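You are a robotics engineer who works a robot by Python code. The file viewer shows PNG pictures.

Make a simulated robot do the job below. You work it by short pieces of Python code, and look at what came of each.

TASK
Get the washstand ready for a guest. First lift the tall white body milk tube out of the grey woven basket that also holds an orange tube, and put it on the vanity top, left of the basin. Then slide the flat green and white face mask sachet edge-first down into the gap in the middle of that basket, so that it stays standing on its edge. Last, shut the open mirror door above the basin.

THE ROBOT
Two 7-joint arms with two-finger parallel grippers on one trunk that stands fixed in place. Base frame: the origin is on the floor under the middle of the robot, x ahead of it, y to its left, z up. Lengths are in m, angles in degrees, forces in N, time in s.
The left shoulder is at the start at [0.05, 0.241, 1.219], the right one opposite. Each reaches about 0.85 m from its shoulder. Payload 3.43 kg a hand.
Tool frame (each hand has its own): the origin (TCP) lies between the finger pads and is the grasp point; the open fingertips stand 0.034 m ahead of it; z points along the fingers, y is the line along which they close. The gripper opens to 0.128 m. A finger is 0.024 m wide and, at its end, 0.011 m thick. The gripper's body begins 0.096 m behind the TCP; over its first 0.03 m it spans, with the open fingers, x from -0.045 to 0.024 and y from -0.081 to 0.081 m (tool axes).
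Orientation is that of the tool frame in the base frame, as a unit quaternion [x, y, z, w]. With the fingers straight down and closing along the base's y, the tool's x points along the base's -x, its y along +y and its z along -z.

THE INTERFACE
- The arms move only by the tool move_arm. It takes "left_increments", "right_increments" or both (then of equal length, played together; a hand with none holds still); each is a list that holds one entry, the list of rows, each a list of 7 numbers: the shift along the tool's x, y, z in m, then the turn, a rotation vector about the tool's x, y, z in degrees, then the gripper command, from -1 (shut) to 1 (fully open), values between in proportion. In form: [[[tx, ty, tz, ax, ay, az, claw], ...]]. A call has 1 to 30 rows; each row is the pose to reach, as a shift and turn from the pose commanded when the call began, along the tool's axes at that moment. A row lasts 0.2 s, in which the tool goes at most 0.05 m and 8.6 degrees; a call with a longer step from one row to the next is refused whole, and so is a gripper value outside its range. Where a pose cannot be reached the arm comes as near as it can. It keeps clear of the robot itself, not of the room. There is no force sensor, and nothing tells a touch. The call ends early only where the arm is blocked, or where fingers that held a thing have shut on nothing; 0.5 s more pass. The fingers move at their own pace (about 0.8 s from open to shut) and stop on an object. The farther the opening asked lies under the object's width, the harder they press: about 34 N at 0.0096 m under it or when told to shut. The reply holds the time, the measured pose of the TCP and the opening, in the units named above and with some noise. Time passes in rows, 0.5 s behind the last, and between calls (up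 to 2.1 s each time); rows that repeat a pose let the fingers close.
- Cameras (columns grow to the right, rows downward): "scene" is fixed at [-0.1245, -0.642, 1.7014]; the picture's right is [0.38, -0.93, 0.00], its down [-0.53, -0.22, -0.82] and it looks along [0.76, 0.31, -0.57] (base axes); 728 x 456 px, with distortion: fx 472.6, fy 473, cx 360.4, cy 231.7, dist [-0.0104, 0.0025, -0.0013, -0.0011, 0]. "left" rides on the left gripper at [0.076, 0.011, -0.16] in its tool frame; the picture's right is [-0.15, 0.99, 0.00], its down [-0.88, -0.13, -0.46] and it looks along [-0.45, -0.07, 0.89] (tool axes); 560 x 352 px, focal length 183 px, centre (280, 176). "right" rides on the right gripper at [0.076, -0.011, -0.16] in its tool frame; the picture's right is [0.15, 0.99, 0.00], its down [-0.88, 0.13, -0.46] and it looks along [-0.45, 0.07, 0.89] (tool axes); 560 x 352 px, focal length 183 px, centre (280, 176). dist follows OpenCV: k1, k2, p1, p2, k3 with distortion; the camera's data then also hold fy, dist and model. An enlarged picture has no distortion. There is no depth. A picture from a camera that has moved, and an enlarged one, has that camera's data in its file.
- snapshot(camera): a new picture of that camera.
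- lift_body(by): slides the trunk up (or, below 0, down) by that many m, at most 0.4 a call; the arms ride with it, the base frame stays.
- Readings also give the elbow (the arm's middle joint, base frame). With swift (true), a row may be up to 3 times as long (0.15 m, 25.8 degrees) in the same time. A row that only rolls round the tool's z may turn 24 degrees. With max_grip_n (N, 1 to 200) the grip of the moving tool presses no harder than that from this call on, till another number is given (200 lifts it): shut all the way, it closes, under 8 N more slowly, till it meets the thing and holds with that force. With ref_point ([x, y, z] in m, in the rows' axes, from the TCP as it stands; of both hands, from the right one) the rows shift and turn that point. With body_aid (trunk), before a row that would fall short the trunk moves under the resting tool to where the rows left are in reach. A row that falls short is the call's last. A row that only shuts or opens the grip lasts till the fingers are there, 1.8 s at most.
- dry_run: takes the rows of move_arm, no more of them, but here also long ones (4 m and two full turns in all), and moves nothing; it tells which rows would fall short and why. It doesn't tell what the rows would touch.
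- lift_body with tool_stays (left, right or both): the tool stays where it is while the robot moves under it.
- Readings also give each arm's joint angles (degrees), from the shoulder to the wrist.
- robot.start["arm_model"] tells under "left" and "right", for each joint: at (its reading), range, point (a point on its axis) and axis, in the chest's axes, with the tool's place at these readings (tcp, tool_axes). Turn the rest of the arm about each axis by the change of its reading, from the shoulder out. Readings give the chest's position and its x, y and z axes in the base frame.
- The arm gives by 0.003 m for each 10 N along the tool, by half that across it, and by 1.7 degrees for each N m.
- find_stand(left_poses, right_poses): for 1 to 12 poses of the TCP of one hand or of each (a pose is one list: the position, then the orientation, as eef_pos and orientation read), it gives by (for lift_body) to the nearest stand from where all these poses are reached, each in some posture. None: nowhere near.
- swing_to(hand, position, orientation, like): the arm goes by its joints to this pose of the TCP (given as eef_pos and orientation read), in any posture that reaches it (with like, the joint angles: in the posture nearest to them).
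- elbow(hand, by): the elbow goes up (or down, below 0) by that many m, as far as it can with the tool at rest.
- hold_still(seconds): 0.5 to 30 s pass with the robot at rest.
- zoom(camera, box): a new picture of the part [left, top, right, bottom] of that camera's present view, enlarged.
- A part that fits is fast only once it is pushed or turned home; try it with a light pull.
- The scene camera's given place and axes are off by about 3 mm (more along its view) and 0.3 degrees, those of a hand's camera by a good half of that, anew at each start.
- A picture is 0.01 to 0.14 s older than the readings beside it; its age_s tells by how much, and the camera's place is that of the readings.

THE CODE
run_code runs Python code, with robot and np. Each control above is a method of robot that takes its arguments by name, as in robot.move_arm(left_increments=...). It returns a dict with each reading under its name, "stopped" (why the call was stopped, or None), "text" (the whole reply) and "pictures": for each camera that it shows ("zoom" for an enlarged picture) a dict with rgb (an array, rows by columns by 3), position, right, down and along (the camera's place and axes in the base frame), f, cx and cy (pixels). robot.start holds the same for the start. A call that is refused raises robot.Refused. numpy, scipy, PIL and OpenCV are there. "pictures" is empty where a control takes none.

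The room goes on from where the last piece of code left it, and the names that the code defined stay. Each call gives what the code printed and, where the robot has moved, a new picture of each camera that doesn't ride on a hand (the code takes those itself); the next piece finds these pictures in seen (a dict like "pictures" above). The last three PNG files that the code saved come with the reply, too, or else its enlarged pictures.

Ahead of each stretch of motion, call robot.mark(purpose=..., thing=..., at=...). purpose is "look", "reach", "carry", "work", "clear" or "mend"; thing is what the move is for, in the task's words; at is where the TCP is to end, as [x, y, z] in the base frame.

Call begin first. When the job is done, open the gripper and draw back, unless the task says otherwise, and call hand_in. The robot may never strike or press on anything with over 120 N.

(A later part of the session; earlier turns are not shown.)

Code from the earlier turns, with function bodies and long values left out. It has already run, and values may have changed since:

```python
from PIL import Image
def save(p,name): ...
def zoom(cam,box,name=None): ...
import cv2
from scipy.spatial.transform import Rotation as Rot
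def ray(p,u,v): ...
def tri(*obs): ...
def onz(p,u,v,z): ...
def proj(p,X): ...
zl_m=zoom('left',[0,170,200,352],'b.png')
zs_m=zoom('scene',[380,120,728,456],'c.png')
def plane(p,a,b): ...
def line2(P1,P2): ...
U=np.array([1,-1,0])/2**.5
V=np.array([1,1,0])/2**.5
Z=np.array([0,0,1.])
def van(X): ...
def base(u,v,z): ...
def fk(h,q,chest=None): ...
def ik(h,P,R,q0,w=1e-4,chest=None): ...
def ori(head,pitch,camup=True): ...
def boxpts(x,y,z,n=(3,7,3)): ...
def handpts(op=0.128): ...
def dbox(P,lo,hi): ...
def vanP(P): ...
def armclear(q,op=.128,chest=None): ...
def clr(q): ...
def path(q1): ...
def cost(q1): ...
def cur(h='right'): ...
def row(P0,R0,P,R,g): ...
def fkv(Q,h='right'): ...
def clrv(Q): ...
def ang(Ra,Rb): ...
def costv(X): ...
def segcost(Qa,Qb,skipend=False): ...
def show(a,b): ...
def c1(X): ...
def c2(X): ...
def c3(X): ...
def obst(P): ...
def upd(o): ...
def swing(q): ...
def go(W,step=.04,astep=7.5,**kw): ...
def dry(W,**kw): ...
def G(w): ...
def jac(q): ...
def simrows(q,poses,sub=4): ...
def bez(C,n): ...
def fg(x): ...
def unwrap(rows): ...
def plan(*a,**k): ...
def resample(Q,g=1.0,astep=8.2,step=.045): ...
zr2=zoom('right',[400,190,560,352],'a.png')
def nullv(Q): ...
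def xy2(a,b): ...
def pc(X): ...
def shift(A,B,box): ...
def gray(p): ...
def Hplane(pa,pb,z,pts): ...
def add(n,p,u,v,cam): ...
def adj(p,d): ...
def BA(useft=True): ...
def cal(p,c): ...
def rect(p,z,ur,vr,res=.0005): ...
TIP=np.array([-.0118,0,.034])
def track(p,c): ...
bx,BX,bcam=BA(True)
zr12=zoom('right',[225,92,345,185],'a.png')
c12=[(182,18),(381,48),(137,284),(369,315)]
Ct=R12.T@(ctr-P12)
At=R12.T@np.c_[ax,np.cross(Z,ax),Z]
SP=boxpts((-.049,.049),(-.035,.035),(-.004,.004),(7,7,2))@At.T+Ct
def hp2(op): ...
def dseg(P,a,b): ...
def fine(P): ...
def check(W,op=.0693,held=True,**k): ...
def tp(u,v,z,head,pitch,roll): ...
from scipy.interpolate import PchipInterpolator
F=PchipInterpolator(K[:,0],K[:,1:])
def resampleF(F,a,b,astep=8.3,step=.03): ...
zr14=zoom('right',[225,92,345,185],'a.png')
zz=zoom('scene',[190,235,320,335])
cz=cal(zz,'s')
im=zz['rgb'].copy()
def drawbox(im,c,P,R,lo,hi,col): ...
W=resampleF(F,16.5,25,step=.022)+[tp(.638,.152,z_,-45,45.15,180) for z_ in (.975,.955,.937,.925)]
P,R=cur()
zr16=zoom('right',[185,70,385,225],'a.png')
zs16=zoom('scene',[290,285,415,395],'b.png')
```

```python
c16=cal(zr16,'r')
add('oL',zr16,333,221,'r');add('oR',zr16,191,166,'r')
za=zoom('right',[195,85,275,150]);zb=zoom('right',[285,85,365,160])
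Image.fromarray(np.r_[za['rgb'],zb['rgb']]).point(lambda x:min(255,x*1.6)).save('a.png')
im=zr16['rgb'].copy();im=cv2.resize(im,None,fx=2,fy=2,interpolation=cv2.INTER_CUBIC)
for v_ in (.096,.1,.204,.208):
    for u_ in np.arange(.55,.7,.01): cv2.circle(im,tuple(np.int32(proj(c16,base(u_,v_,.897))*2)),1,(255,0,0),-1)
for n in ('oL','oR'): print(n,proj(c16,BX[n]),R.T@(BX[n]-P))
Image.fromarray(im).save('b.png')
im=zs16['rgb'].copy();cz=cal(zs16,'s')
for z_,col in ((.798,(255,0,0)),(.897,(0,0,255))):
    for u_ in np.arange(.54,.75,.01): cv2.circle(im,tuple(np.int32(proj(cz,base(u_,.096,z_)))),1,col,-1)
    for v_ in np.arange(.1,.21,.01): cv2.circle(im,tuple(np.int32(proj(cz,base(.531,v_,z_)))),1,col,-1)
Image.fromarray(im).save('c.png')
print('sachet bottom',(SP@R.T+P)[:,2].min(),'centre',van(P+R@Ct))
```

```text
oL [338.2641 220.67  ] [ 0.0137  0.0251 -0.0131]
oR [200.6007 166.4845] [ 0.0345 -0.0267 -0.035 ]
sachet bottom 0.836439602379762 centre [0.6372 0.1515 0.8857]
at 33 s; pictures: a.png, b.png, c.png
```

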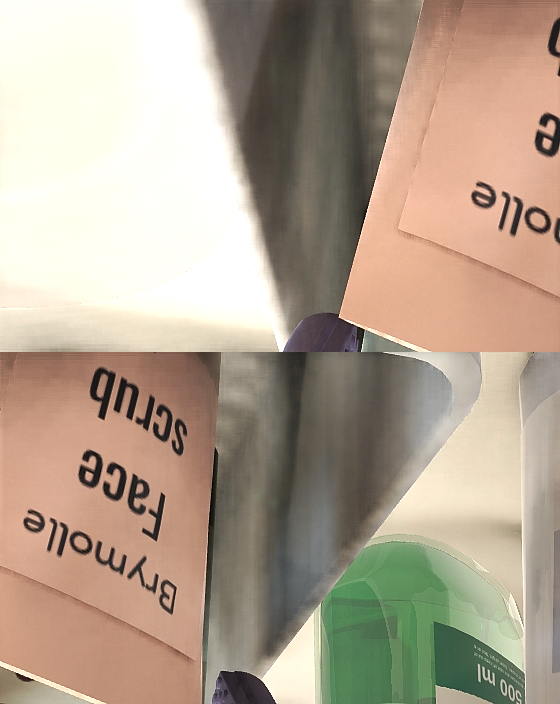

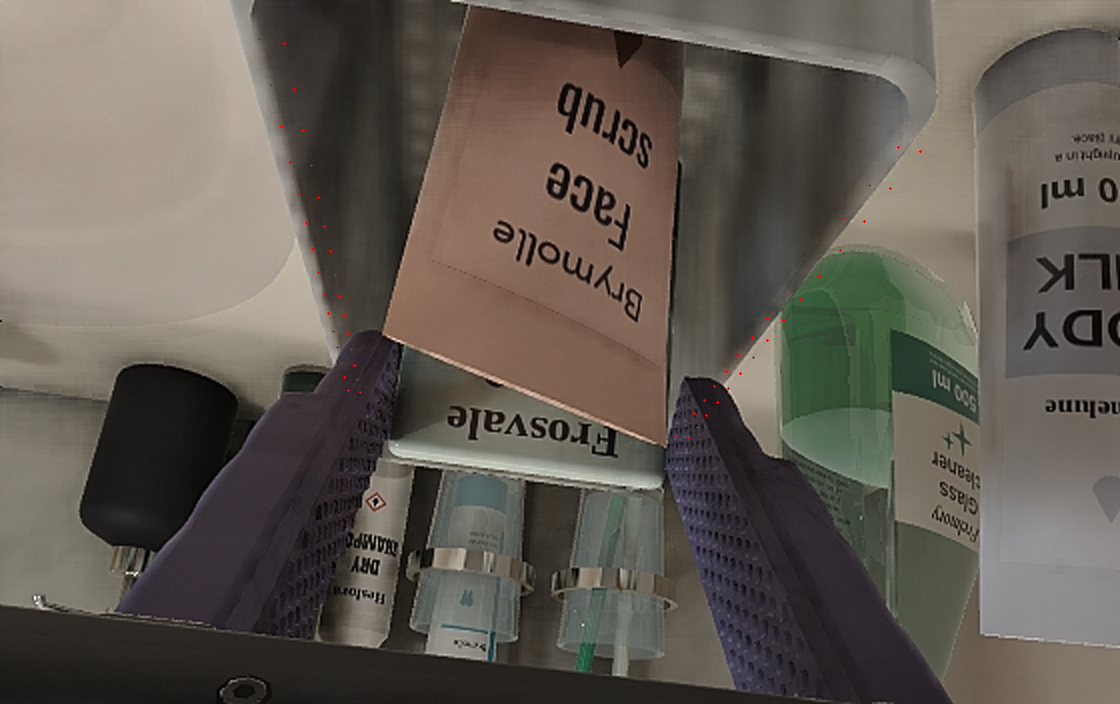

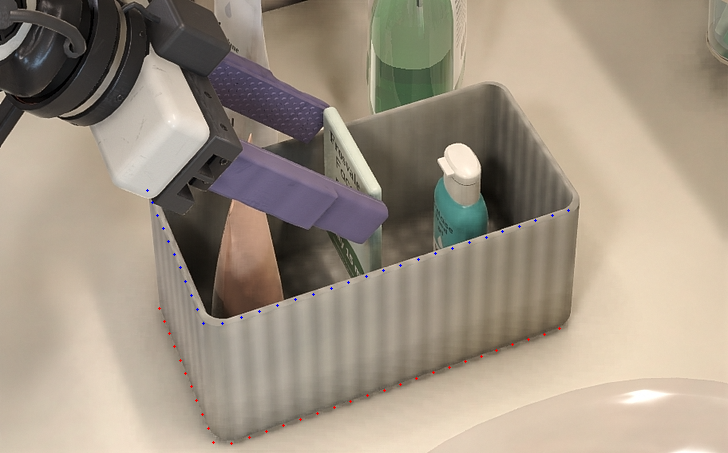

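```python
W=[tp(.638,.1498,z_,-45,45.2,180) for z_ in (.915,.903,.895,.892,.8907)]
robot.mark(purpose='carry',thing='face mask sachet',at=[float(x) for x in W[-1][0]])
o=go(W)
P,R=cur();print('tip',van(P+R@TIP),'axis',van(R@At[:,0]),'bottom',(SP@R.T+P)[:,2].min())
zr17=zoom('right',[225,92,345,185],'a.png');zs17=zoom('scene',[310,295,400,375],'b.png');zr17b=zoom('right',[185,70,385,255],'c.png')
```

```text
t 34.4 stopped None | tcp [ 0.5355 -0.322   0.9095] van [0.6063 0.151  0.9095] z [ 0.505 -0.5   -0.704] x [-0.499  0.497 -0.71 ] open 0.0693 q [16.0, -8.7, -0.1, 106.9, -38.3, -86.3, 34.4] elb [0.1535, -0.194, 0.9316] chest 1.2193
  rows 5 err mm [1.3 0.3 3. ] deg [-0.27 -0.4   0.19]
tip [0.6388 0.1511 0.894 ] axis [ 0.0075 -0.0059 -1.    ] bottom 0.8041143353632391
at 34 s; pictures: scene, a.png, b.png, c.png
```

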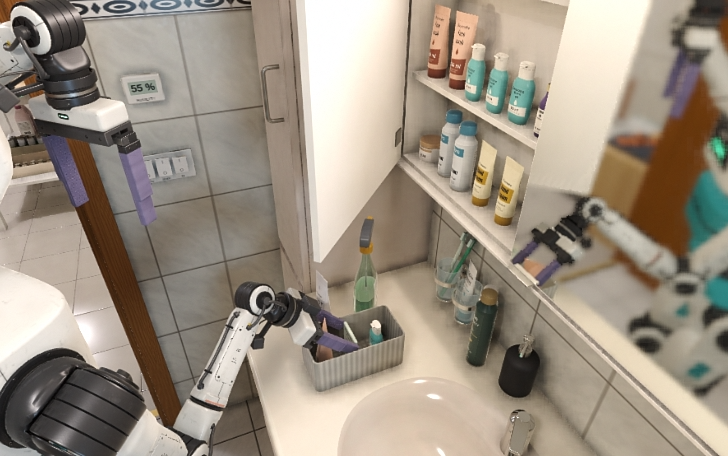

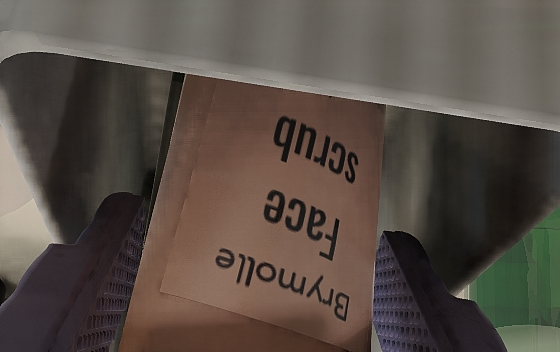

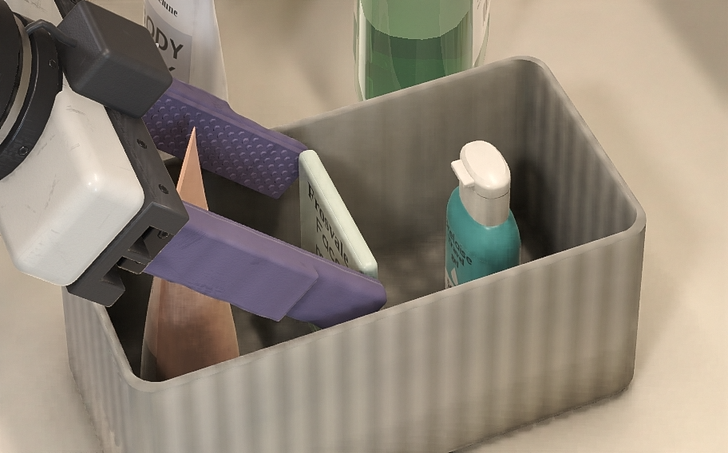

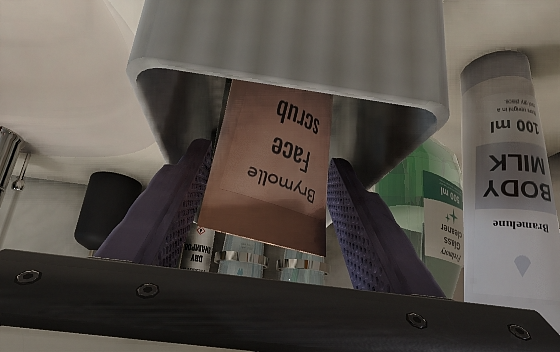

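```python
Pr,Rr,_=tp(.6385,.150,.8925,-45,45.2,180)
robot.mark(purpose='clear',thing='face mask sachet',at=[float(x) for x in Pr+Z*.08-U*.03])
o=go([(Pr,Rr,-1),(Pr,Rr,G(.0755))])
P,R=cur();print('tip',van(P+R@TIP),'axis',van(R@At[:,0]),'bottom',(SP@R.T+P)[:,2].min())
zr18=zoom('right',[225,92,345,185],'a.png');zs18=zoom('scene',[310,295,400,375],'b.png')
```

```text
t 35.2 stopped None | tcp [ 0.5363 -0.3229  0.9081] van [0.6075 0.1509 0.9081] z [ 0.495 -0.501 -0.71 ] x [-0.505  0.499 -0.704] open 0.0755 q [16.3, -8.7, 0.1, 106.5, -38.1, -86.7, 34.2] elb [0.1544, -0.1934, 0.9294] chest 1.2199
  rows 2 err mm [ 1.6 -0.3 -0.2] deg [-0.19  0.24  0.01]
tip [0.6399 0.1508 0.8923] axis [-0.0014 -0.0127 -0.9999] bottom 0.8022264058130327
at 35 s; pictures: scene, a.png, b.png
```

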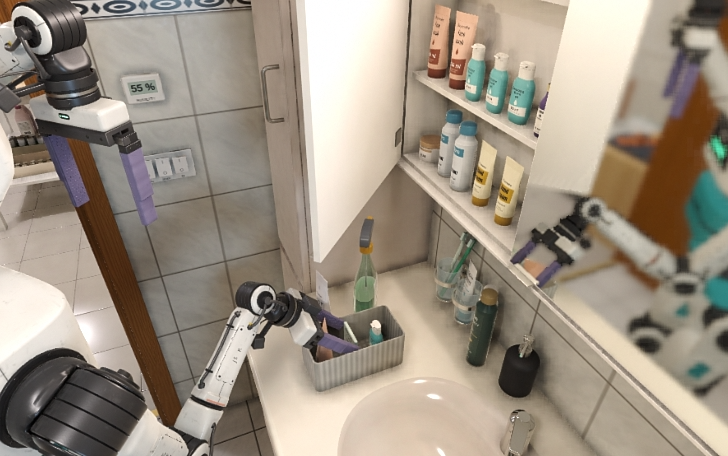

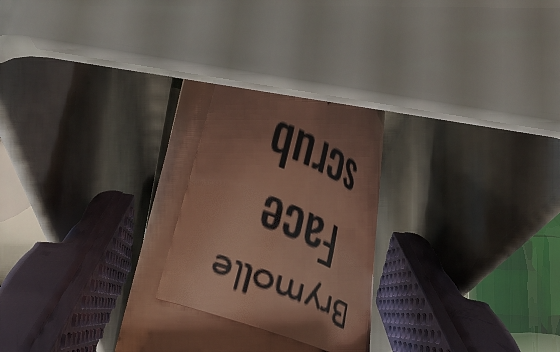

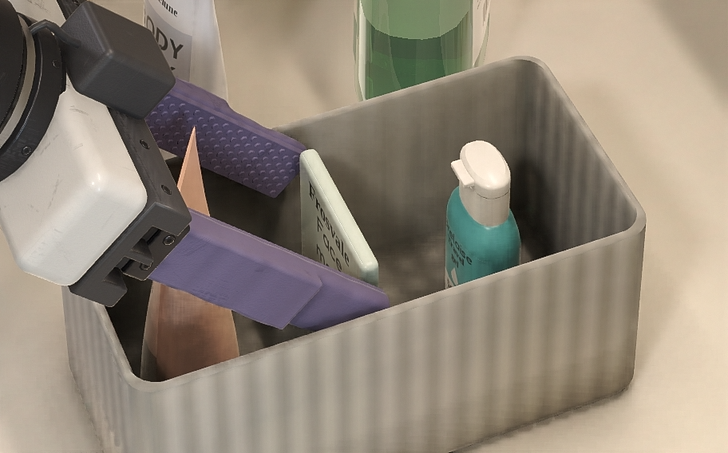

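```python
zd1=zoom('scene',[280,225,350,280],'a.png');zd2=zoom('scene',[365,115,445,185],'b.png');zd3=zoom('scene',[485,225,575,305],'c.png')
def tp2(u,v,z,head,pitch,g,roll=180):
    R=ori(head,pitch)@Rot.from_rotvec([0,0,np.radians(roll)]).as_matrix();return (base(u,v,z)-R[:,2]*.034,R,g)
g0=G(.0755)
W=[(Pr-Rr[:,2]*s+Z*e-V*.0005,Rr,g0) for s,e in ((.003,0),(.008,0),(.015,0.001),(.027,.005),(.045,.014),(.068,.028))]
t0=van(W[-1][0]+Rr[:,2]*.034);print(t0)
K=np.array([[0,*t0,-45,45.2,g0],[2,.548,.152,1.02,-45,32,g0],[5,.525,.152,1.13,-45,9,-.3],[8,.535,.15,1.215,-45,-10,-1]])
F2=PchipInterpolator(K[:,0],K[:,1:]);W+=[tp2(*F2(i)) for i in range(1,9)]
check(W,op=.0755,held=False,astep=8.55,step=.049);dry(W,astep=8.55,step=.049)
```

```text
[0.5822 0.1495 0.9604]
[0.636 0.149 0.895] [ 16.  -9.  -0. 108. -38. -87.  34.] {'orange': 0.009, 'wall': 0.001, 'teal': 0.049} {}
[0.633 0.149 0.898] [ 16.  -9.  -0. 108. -39. -88.  34.] {'orange': 0.01, 'wall': 0.001} {}
[0.628 0.149 0.904] [ 16. -10.  -1. 110. -39. -89.  33.] {'orange': 0.009, 'wall': 0.001} {}
[0.619 0.149 0.917] [ 16. -10.  -2. 112. -40. -91.  32.] {'orange': 0.009, 'wall': 0.003} {}
[0.607 0.149 0.938] [ 17. -11.  -4. 115. -42. -95.  30.] {'orange': 0.01, 'wall': 0.025} {}
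[0.591 0.149 0.969] [  19.  -13.   -6.  119.  -45. -101.   28.] {'orange': 0.018} {}
[0.57  0.151 0.998] [  16.  -13.  -13.  123.  -51. -100.   29.] {'orange': 0.038} {}
[0.554 0.152 1.03 ] [  15.  -12.  -20.  126.  -58. -100.   31.] {} {}
[0.542 0.152 1.067] [ 15. -11. -26. 128. -64. -99.  32.] {} {}
[0.532 0.152 1.106] [ 15.  -9. -31. 129. -71. -98.  32.] {} {}
[0.527 0.152 1.142] [ 17.  -7. -35. 130. -75. -96.  33.] {'door': 0.041} {}
[0.526 0.152 1.173] [ 18.  -5. -37. 130. -78. -93.  33.] {'door': 0.018} {}
[0.528 0.151 1.201] [ 20.  -2. -37. 130. -79. -90.  34.] {'door': 0.013} {}
[0.533 0.15  1.227] [ 21.   1. -37. 130. -80. -87.  35.] {'door': 0.007} {}
14 every row is in reach
at 35 s; pictures: scene, a.png, b.png, c.png
```

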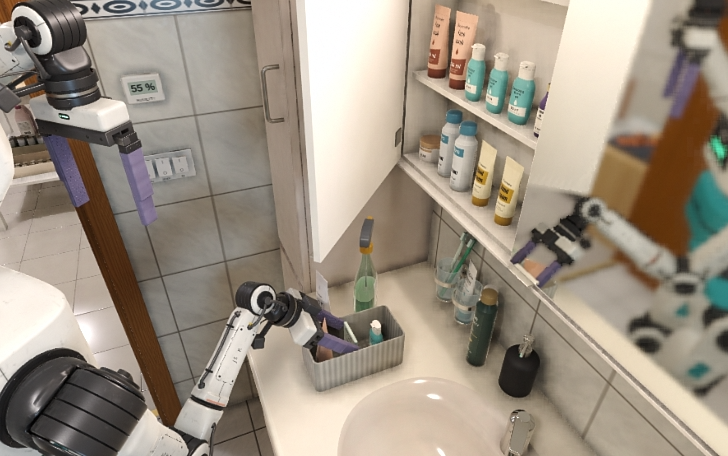

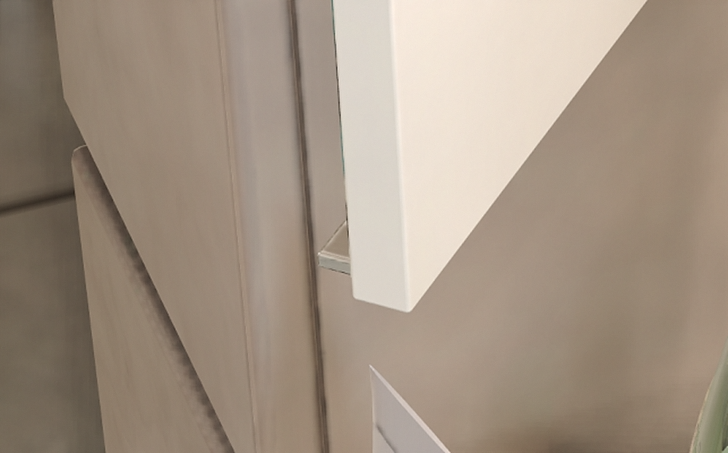

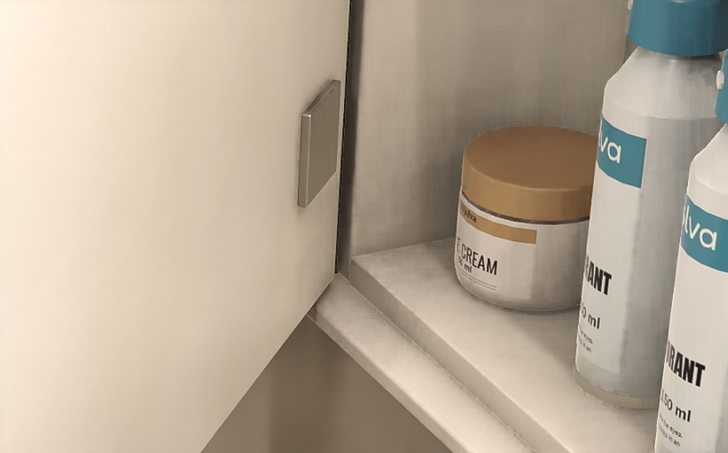

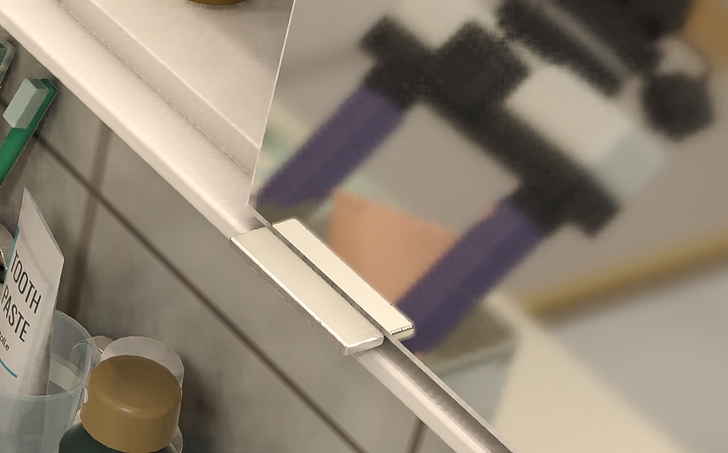

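```python
W=[(Pr-Rr[:,2]*s+Z*e,Rr,g0) for s,e in ((.003,0),(.008,0),(.015,0.001),(.027,.005),(.045,.014),(.068,.028))]+[tp2(.562,.151,.99,-45,38,g0)]
robot.mark(purpose='clear',thing='face mask sachet',at=[float(x) for x in W[-1][0]])
o=go(W,astep=8.55,step=.049)
zr19=zoom('right',[185,20,385,195],'a.png');zs19=zoom('scene',[310,295,400,375],'b.png')
for zz_ in (1.18,1.185):
    print(zz_,'hinge inner',van(onz(cal(zd2,'s'),336,273,zz_)),'free inner',van(onz(cal(zd1,'s'),410,312,zz_)),'free outer',van(onz(cal(zd1,'s'),353,298,zz_)),'nb corner',van(onz(cal(zd3,'s'),249,204,zz_)),van(onz(cal(zs_m,'s'),706,452,zz_)))
print(van(tri((cal(zd3,'s'),249,204),(cal(zl_m,'l'),150,190))[0]),van(xy2((cal(zd1,'s'),353,298),(cal(zr2,'r'),345,172))))
```

```text
t 37.5 stopped None | tcp [ 0.4854 -0.2695  1.0151] van [0.5338 0.1527 1.0151] z [ 0.561 -0.554 -0.615] x [-0.435  0.435 -0.788] open 0.0755 q [17.9, -8.1, -16.3, 123.1, -48.5, -104.2, 33.0] elb [0.1622, -0.1931, 0.9303] chest 1.2202
  rows 7 err mm [0.2 2.2 4.2] deg [ 0.1  -0.12  0.22]
1.18 hinge inner [0.8731 0.3974 1.18  ] free inner [0.5534 0.0786 1.18  ] free outer [0.5437 0.0879 1.18  ] nb corner [ 0.864  -0.0471  1.18  ] [ 0.8585 -0.4356  1.18  ]
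1.185 hinge inner [0.8683 0.3884 1.185 ] free inner [0.5516 0.0726 1.185 ] free outer [0.542  0.0818 1.185 ] nb corner [ 0.8592 -0.0519  1.185 ] [ 0.8538 -0.4367  1.185 ]
[ 0.8678 -0.0434  1.1766] [0.5449 0.0922 1.1765]
at 38 s; pictures: scene, a.png, b.png
```

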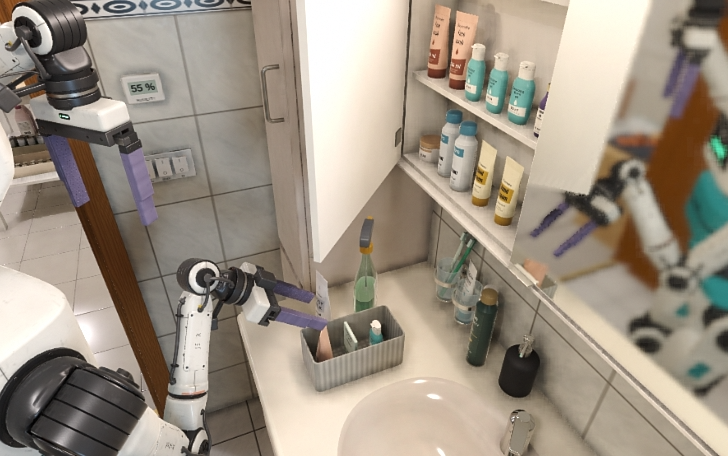

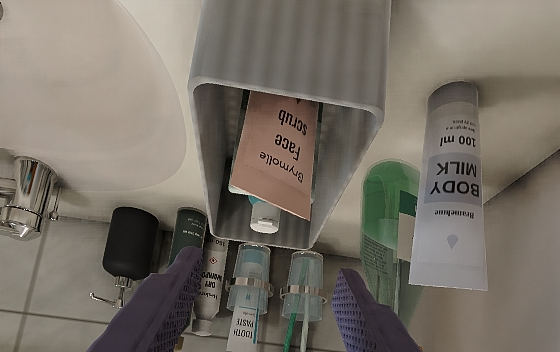

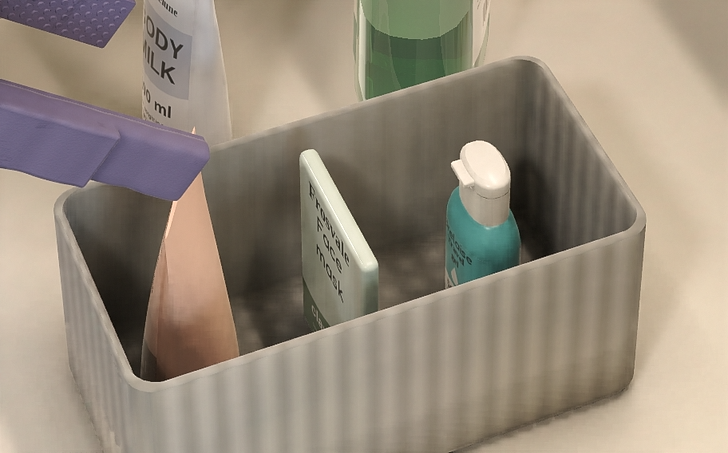

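```python
HU,HV=.866,.403
def dp(th,r_=.39,off=None):
    t=np.radians(th);off=.012*np.sin(t)+.002 if off is None else off
    return tp2(HU-r_*np.sin(t)-off*np.cos(t),HV-r_*np.cos(t)+off*np.sin(t),1.213,-45,-8,-1)
K=np.array([[0,.562,.151,.99,-45,38,g0],[2,.55,.16,1.06,-45,23,-.6],[4,.548,.172,1.145,-45,7.5,-1],[6,.556,.168,1.213,-45,-8,-1]])
F2=PchipInterpolator(K[:,0],K[:,1:]);W=[tp2(*F2(i)) for i in range(1,7)]
WP=[dp(t) for t in (49,47,45.5,44,42,39,36,33,30,27,24,21,18,15,12.5,10,8,6,4.5,3.3,2.5)]
check(W+WP[::4],op=0,held=False,astep=8.55,step=.2);dry(W+WP+[dp(0)],astep=8.55,step=.049)
```

```text
[0.56  0.155 1.033] [  17.   -7.  -22.  125.  -55. -103.   35.] {} {}
[0.555 0.16  1.071] [  18.   -6.  -27.  126.  -61. -102.   35.] {} {}
[0.552 0.167 1.114] [  21.   -5.  -31.  125.  -66. -100.   35.] {} {}
[0.55  0.172 1.157] [ 24.  -3. -34. 125. -70. -98.  35.] {'door': 0.046} {}
[0.55  0.171 1.193] [ 26.  -0. -36. 125. -72. -95.  36.] {'door': 0.039} {}
[0.554 0.168 1.225] [ 27.   4. -37. 125. -74. -91.  37.] {'door': 0.032} {}
[0.563 0.155 1.225] [ 26.   5. -35. 127. -72. -91.  37.] {'door': 0.017} {}
[0.596 0.12  1.225] [ 24.  12. -28. 132. -65. -88.  37.] {'door': 0.0} {}
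[0.662 0.069 1.225] [ 20.  22. -13. 133. -50. -81.  40.] {'door': 0.0} {}
[0.738 0.034 1.225] [ 19.  29.  -2. 125. -38. -71.  44.] {'door': 0.0} {}
[0.806 0.017 1.225] [ 22.  34.   3. 113. -33. -62.  47.] {'door': 0.013} {}
[0.845 0.013 1.225] [ 25.  35.   3. 105. -31. -57.  48.] {'door': 0.043} {}
28 every row is in reach
at 38 s; pictures: scene
```

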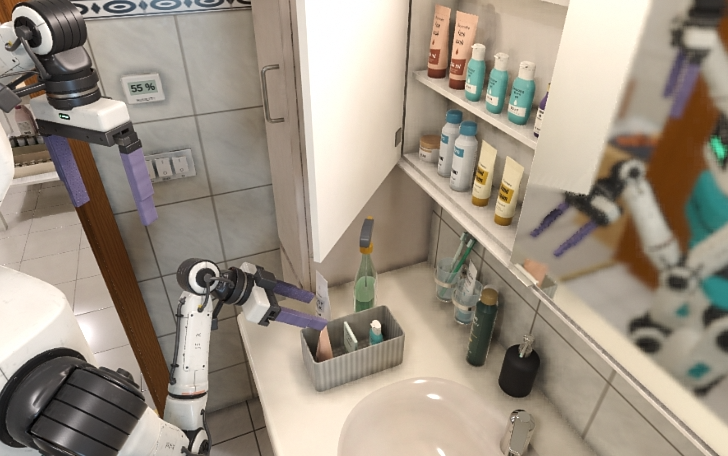

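```python
robot.mark(purpose='reach',thing='mirror door',at=[float(x) for x in W[-1][0]])
o=go(W,astep=8.55,step=.049)
r20=robot.snapshot(camera='right')['pictures']['right'];save(r20,'a.png')
```

```text
t 39.3 stopped None | tcp [ 0.4872 -0.248   1.2093] van [0.5199 0.1691 1.2093] z [ 0.698 -0.703  0.139] x [ 0.096 -0.101 -0.99 ] open 0.043 q [26.6, 2.4, -36.4, 124.9, -74.9, -90.4, 36.9] elb [0.2034, -0.2426, 0.9485] chest 1.22
  rows 6 err mm [-0.9  2.5  1. ] deg [-0.12  0.14 -0.22]
at 39 s; pictures: scene, a.png
```

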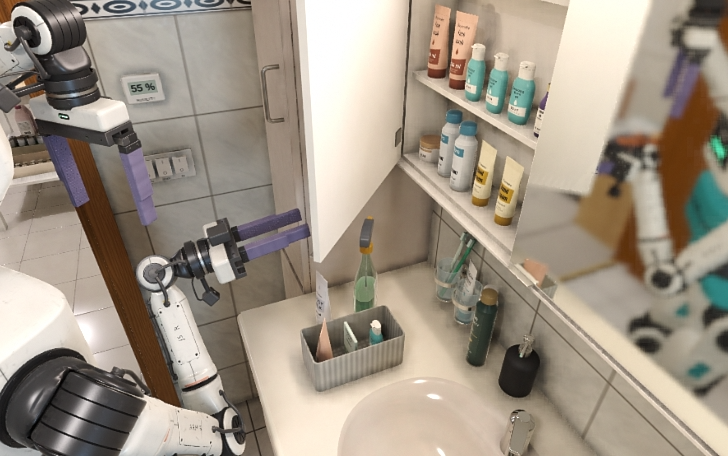

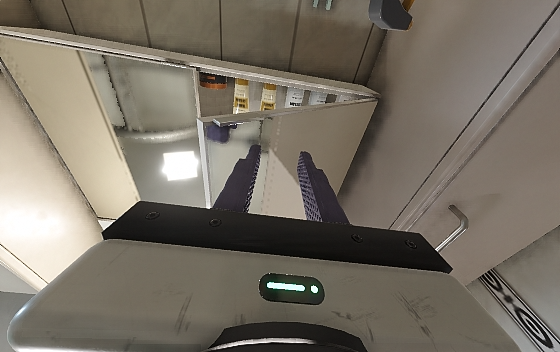

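```python
za=zoom('right',[160,50,280,130],'a.png');zb=zoom('right',[330,65,420,125],'b.png')
for n,p,X in (('nb',za,base(.8678,-.0434,1.1766)),('free',za,base(.545,.092,1.1765)),('hinge',zb,base(.866,.403,1.177))): print(n,proj(cal(p,'r'),X))
```

```text
nb [174.9313  67.0084]
free [227.4868 302.2124]
hinge [294.6446 193.905 ]
at 41 s; pictures: a.png, b.png
```

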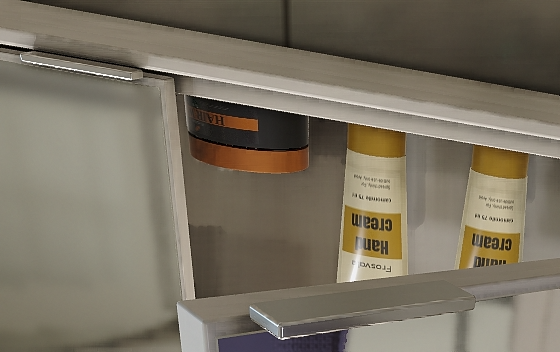

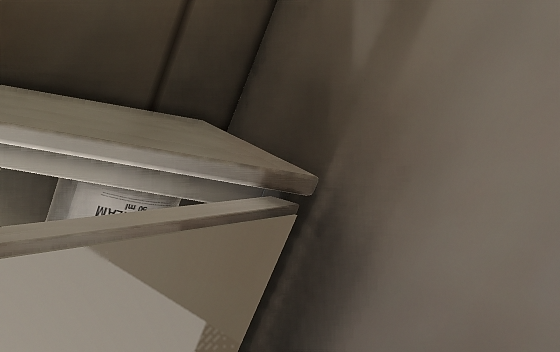

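```python
ca,cb=cal(za,'r'),cal(zb,'r')
for n,obs in (('nb',((cal(zd3,'s'),249,204),(ca,160,83))),('nb3',((cal(zd3,'s'),249,204),(ca,160,83),(cal(zl_m,'l'),150,190))),('free out',((cal(zd1,'s'),353,298),(ca,205,324))),('free in',((cal(zd1,'s'),410,312),(ca,177,303))),('hinge in',((cal(zd2,'s'),336,273),(cb,272,197)))):
    X,e=tri(*obs);print(n,van(X),e)
print(van(onz(cb,298,206,X[2])))
```

```text
nb [ 0.8609 -0.0498  1.1839] [0.0007 0.0007]
nb3 [ 0.8616 -0.0463  1.1818] [0.0024 0.004  0.005 ]
free out [0.5434 0.0871 1.1812] [0.0004 0.0004]
free in [0.553  0.0775 1.1814] [0.0003 0.0003]
hinge in [0.8728 0.3971 1.1804] [0.0003 0.0003]
[0.8595 0.4033 1.1804]
at 41 s; pictures: none, as the robot has not moved
```

```python
HU=.861
WP=[dp(t) for t in (49,47,45.5,44,42,39.5,36.5,33.5,30.5,27.5,24.5,21.5,18.5,15.5,12.5,10,7.7,5.7,4,2.7,1.7,1.0)]
robot.mark(purpose='work',thing='mirror door',at=[float(x) for x in dp(0)[0]])
o=go(WP,astep=8.55,step=.049)
P,R=cur();print('tip',van(P+R[:,2]*.034))
za=zoom('right',[180,70,360,200],'a.png');zb=zoom('scene',[440,175,580,305],'b.png')
```

```text
t 45.9 stopped None | tcp [ 0.5894 -0.5684  1.2065] van [0.8187 0.0148 1.2065] z [ 0.699 -0.701  0.141] x [ 0.096 -0.103 -0.99 ] open 0.0 q [26.4, 33.8, 3.6, 103.0, -32.3, -54.8, 47.1] elb [0.1832, -0.4128, 0.9973] chest 1.2198
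  rows 22 err mm [ 1.5  1.  -1.8] deg [-0.23  0.11 -0.11]
tip [0.8523 0.0148 1.2113]
at 46 s; pictures: scene, a.png, b.png
```

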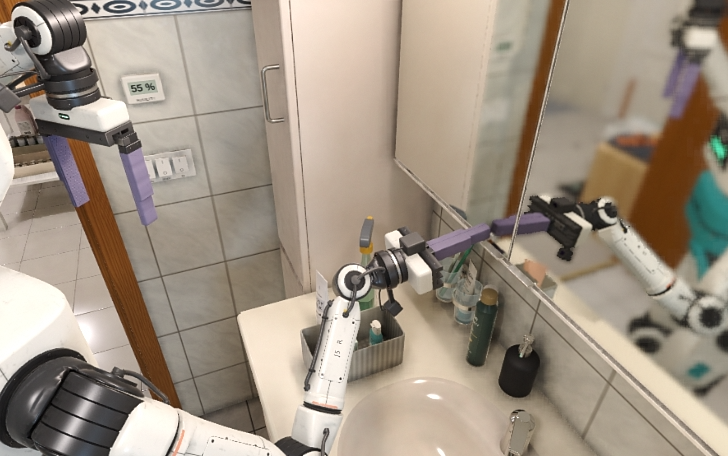

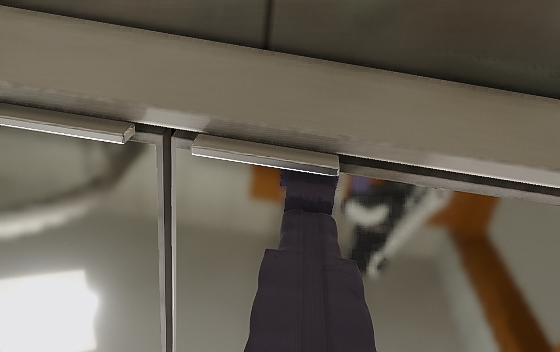

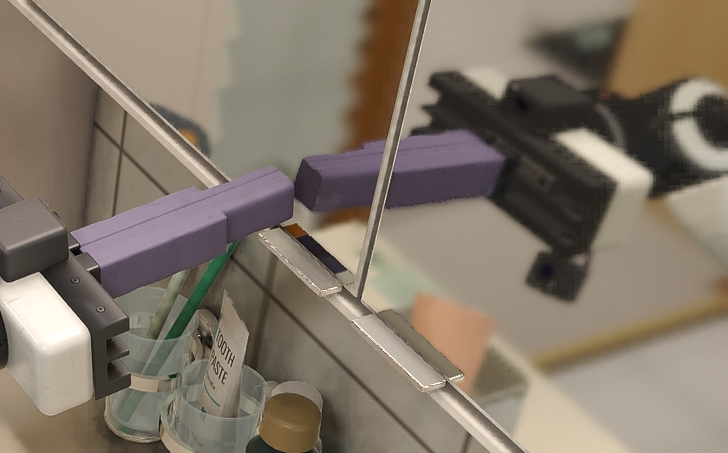

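```python
o=go([dp(.5),dp(.1),dp(-.15)])
P,R=cur();print('tip',van(P+R[:,2]*.034))
za=zoom('right',[180,70,360,200],'a.png');zb=zoom('scene',[465,210,555,295],'b.png')
```

```text
t 46.8 stopped None | tcp [ 0.5949 -0.5745  1.2096] van [0.8269 0.0144 1.2096] z [ 0.699 -0.701  0.141] x [ 0.096 -0.103 -0.99 ] open 0.0 q [27.3, 34.0, 3.5, 101.4, -32.0, -53.8, 47.1] elb [0.1848, -0.4166, 1.001] chest 1.2198
  rows 3 err mm [1.4 0.7 1.3] deg [-0.23  0.11 -0.11]
tip [0.8606 0.0144 1.2144]
at 47 s; pictures: scene, a.png, b.png
```

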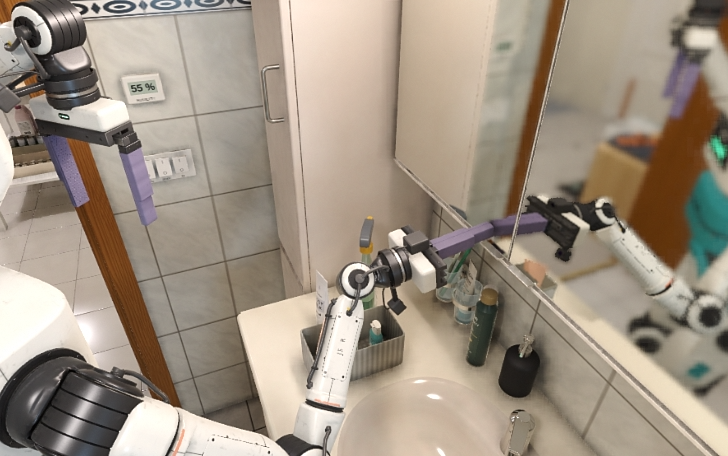

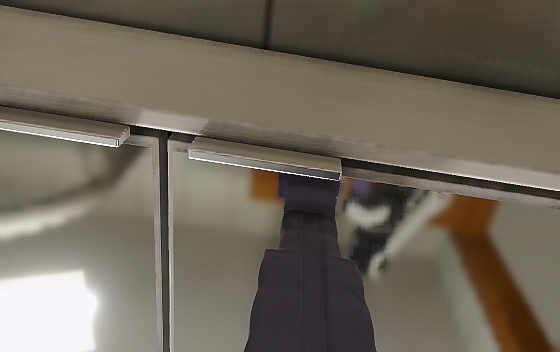

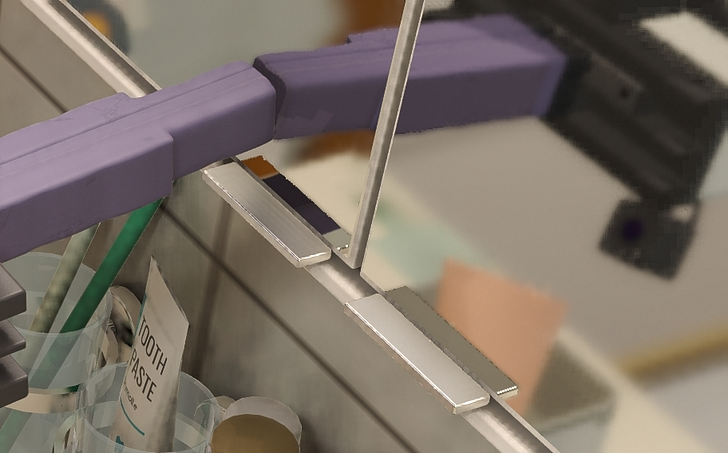

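```python
W=[tp2(.84,.013,1.213,-45,-8,-1),tp2(.70,.0,1.205,-45,-8,1.0)]
robot.mark(purpose='clear',thing='mirror door',at=[float(x) for x in W[-1][0]])
o=go(W,step=.036,max_grip_n=200)
za=zoom('right',[130,40,430,220],'a.png');zb=zoom('scene',[465,210,555,295],'b.png');zc=zoom('scene',[270,205,500,400],'c.png')
```

```text
t 48.2 stopped None | tcp [ 0.473  -0.4712  1.202 ] van [0.6677 0.0013 1.202 ] z [ 0.704 -0.696  0.138] x [ 0.099 -0.096 -0.99 ] open 0.1277 q [9.2, 28.5, 3.5, 135.4, -37.5, -72.1, 41.4] elb [0.1124, -0.3896, 0.9542] chest 1.2198
  rows 5 err mm [ 1.8 -0.   1.7] deg [ 0.12 -0.03  0.35]
at 48 s; pictures: scene, a.png, b.png, c.png
```

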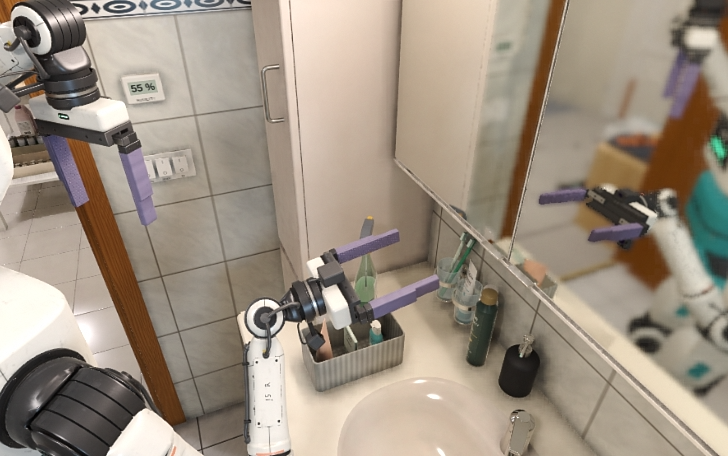

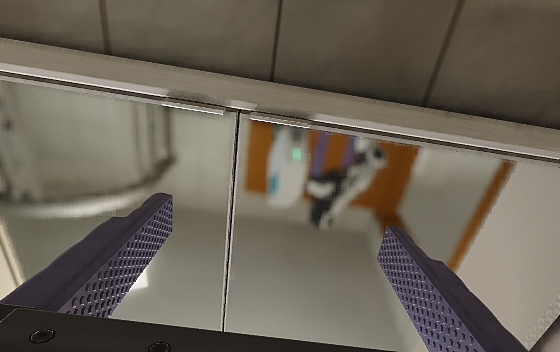

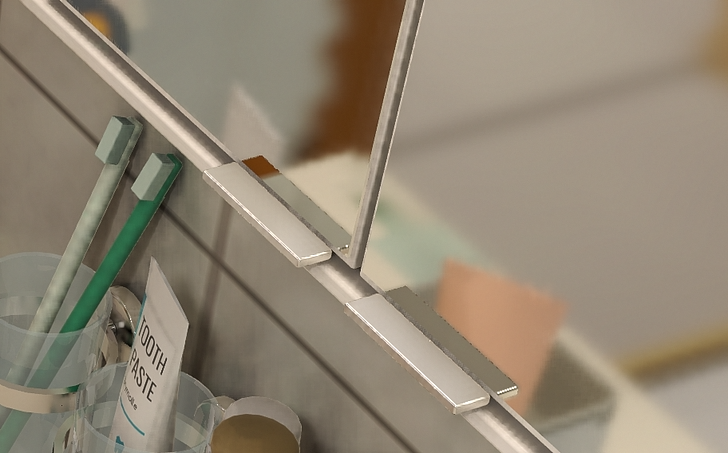

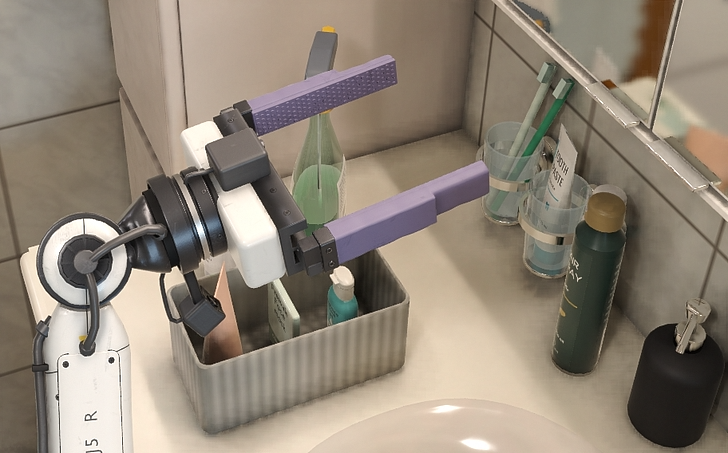

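```python
zf=zoom('left',[195,135,315,235],'a.png')
```

```text
at 48 s; pictures: a.png
```

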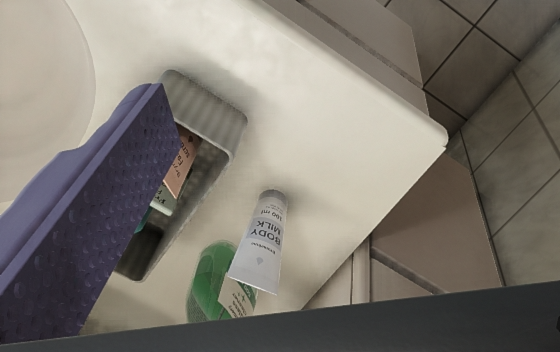

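Request:
hand_in()

```text
Handed in.
```

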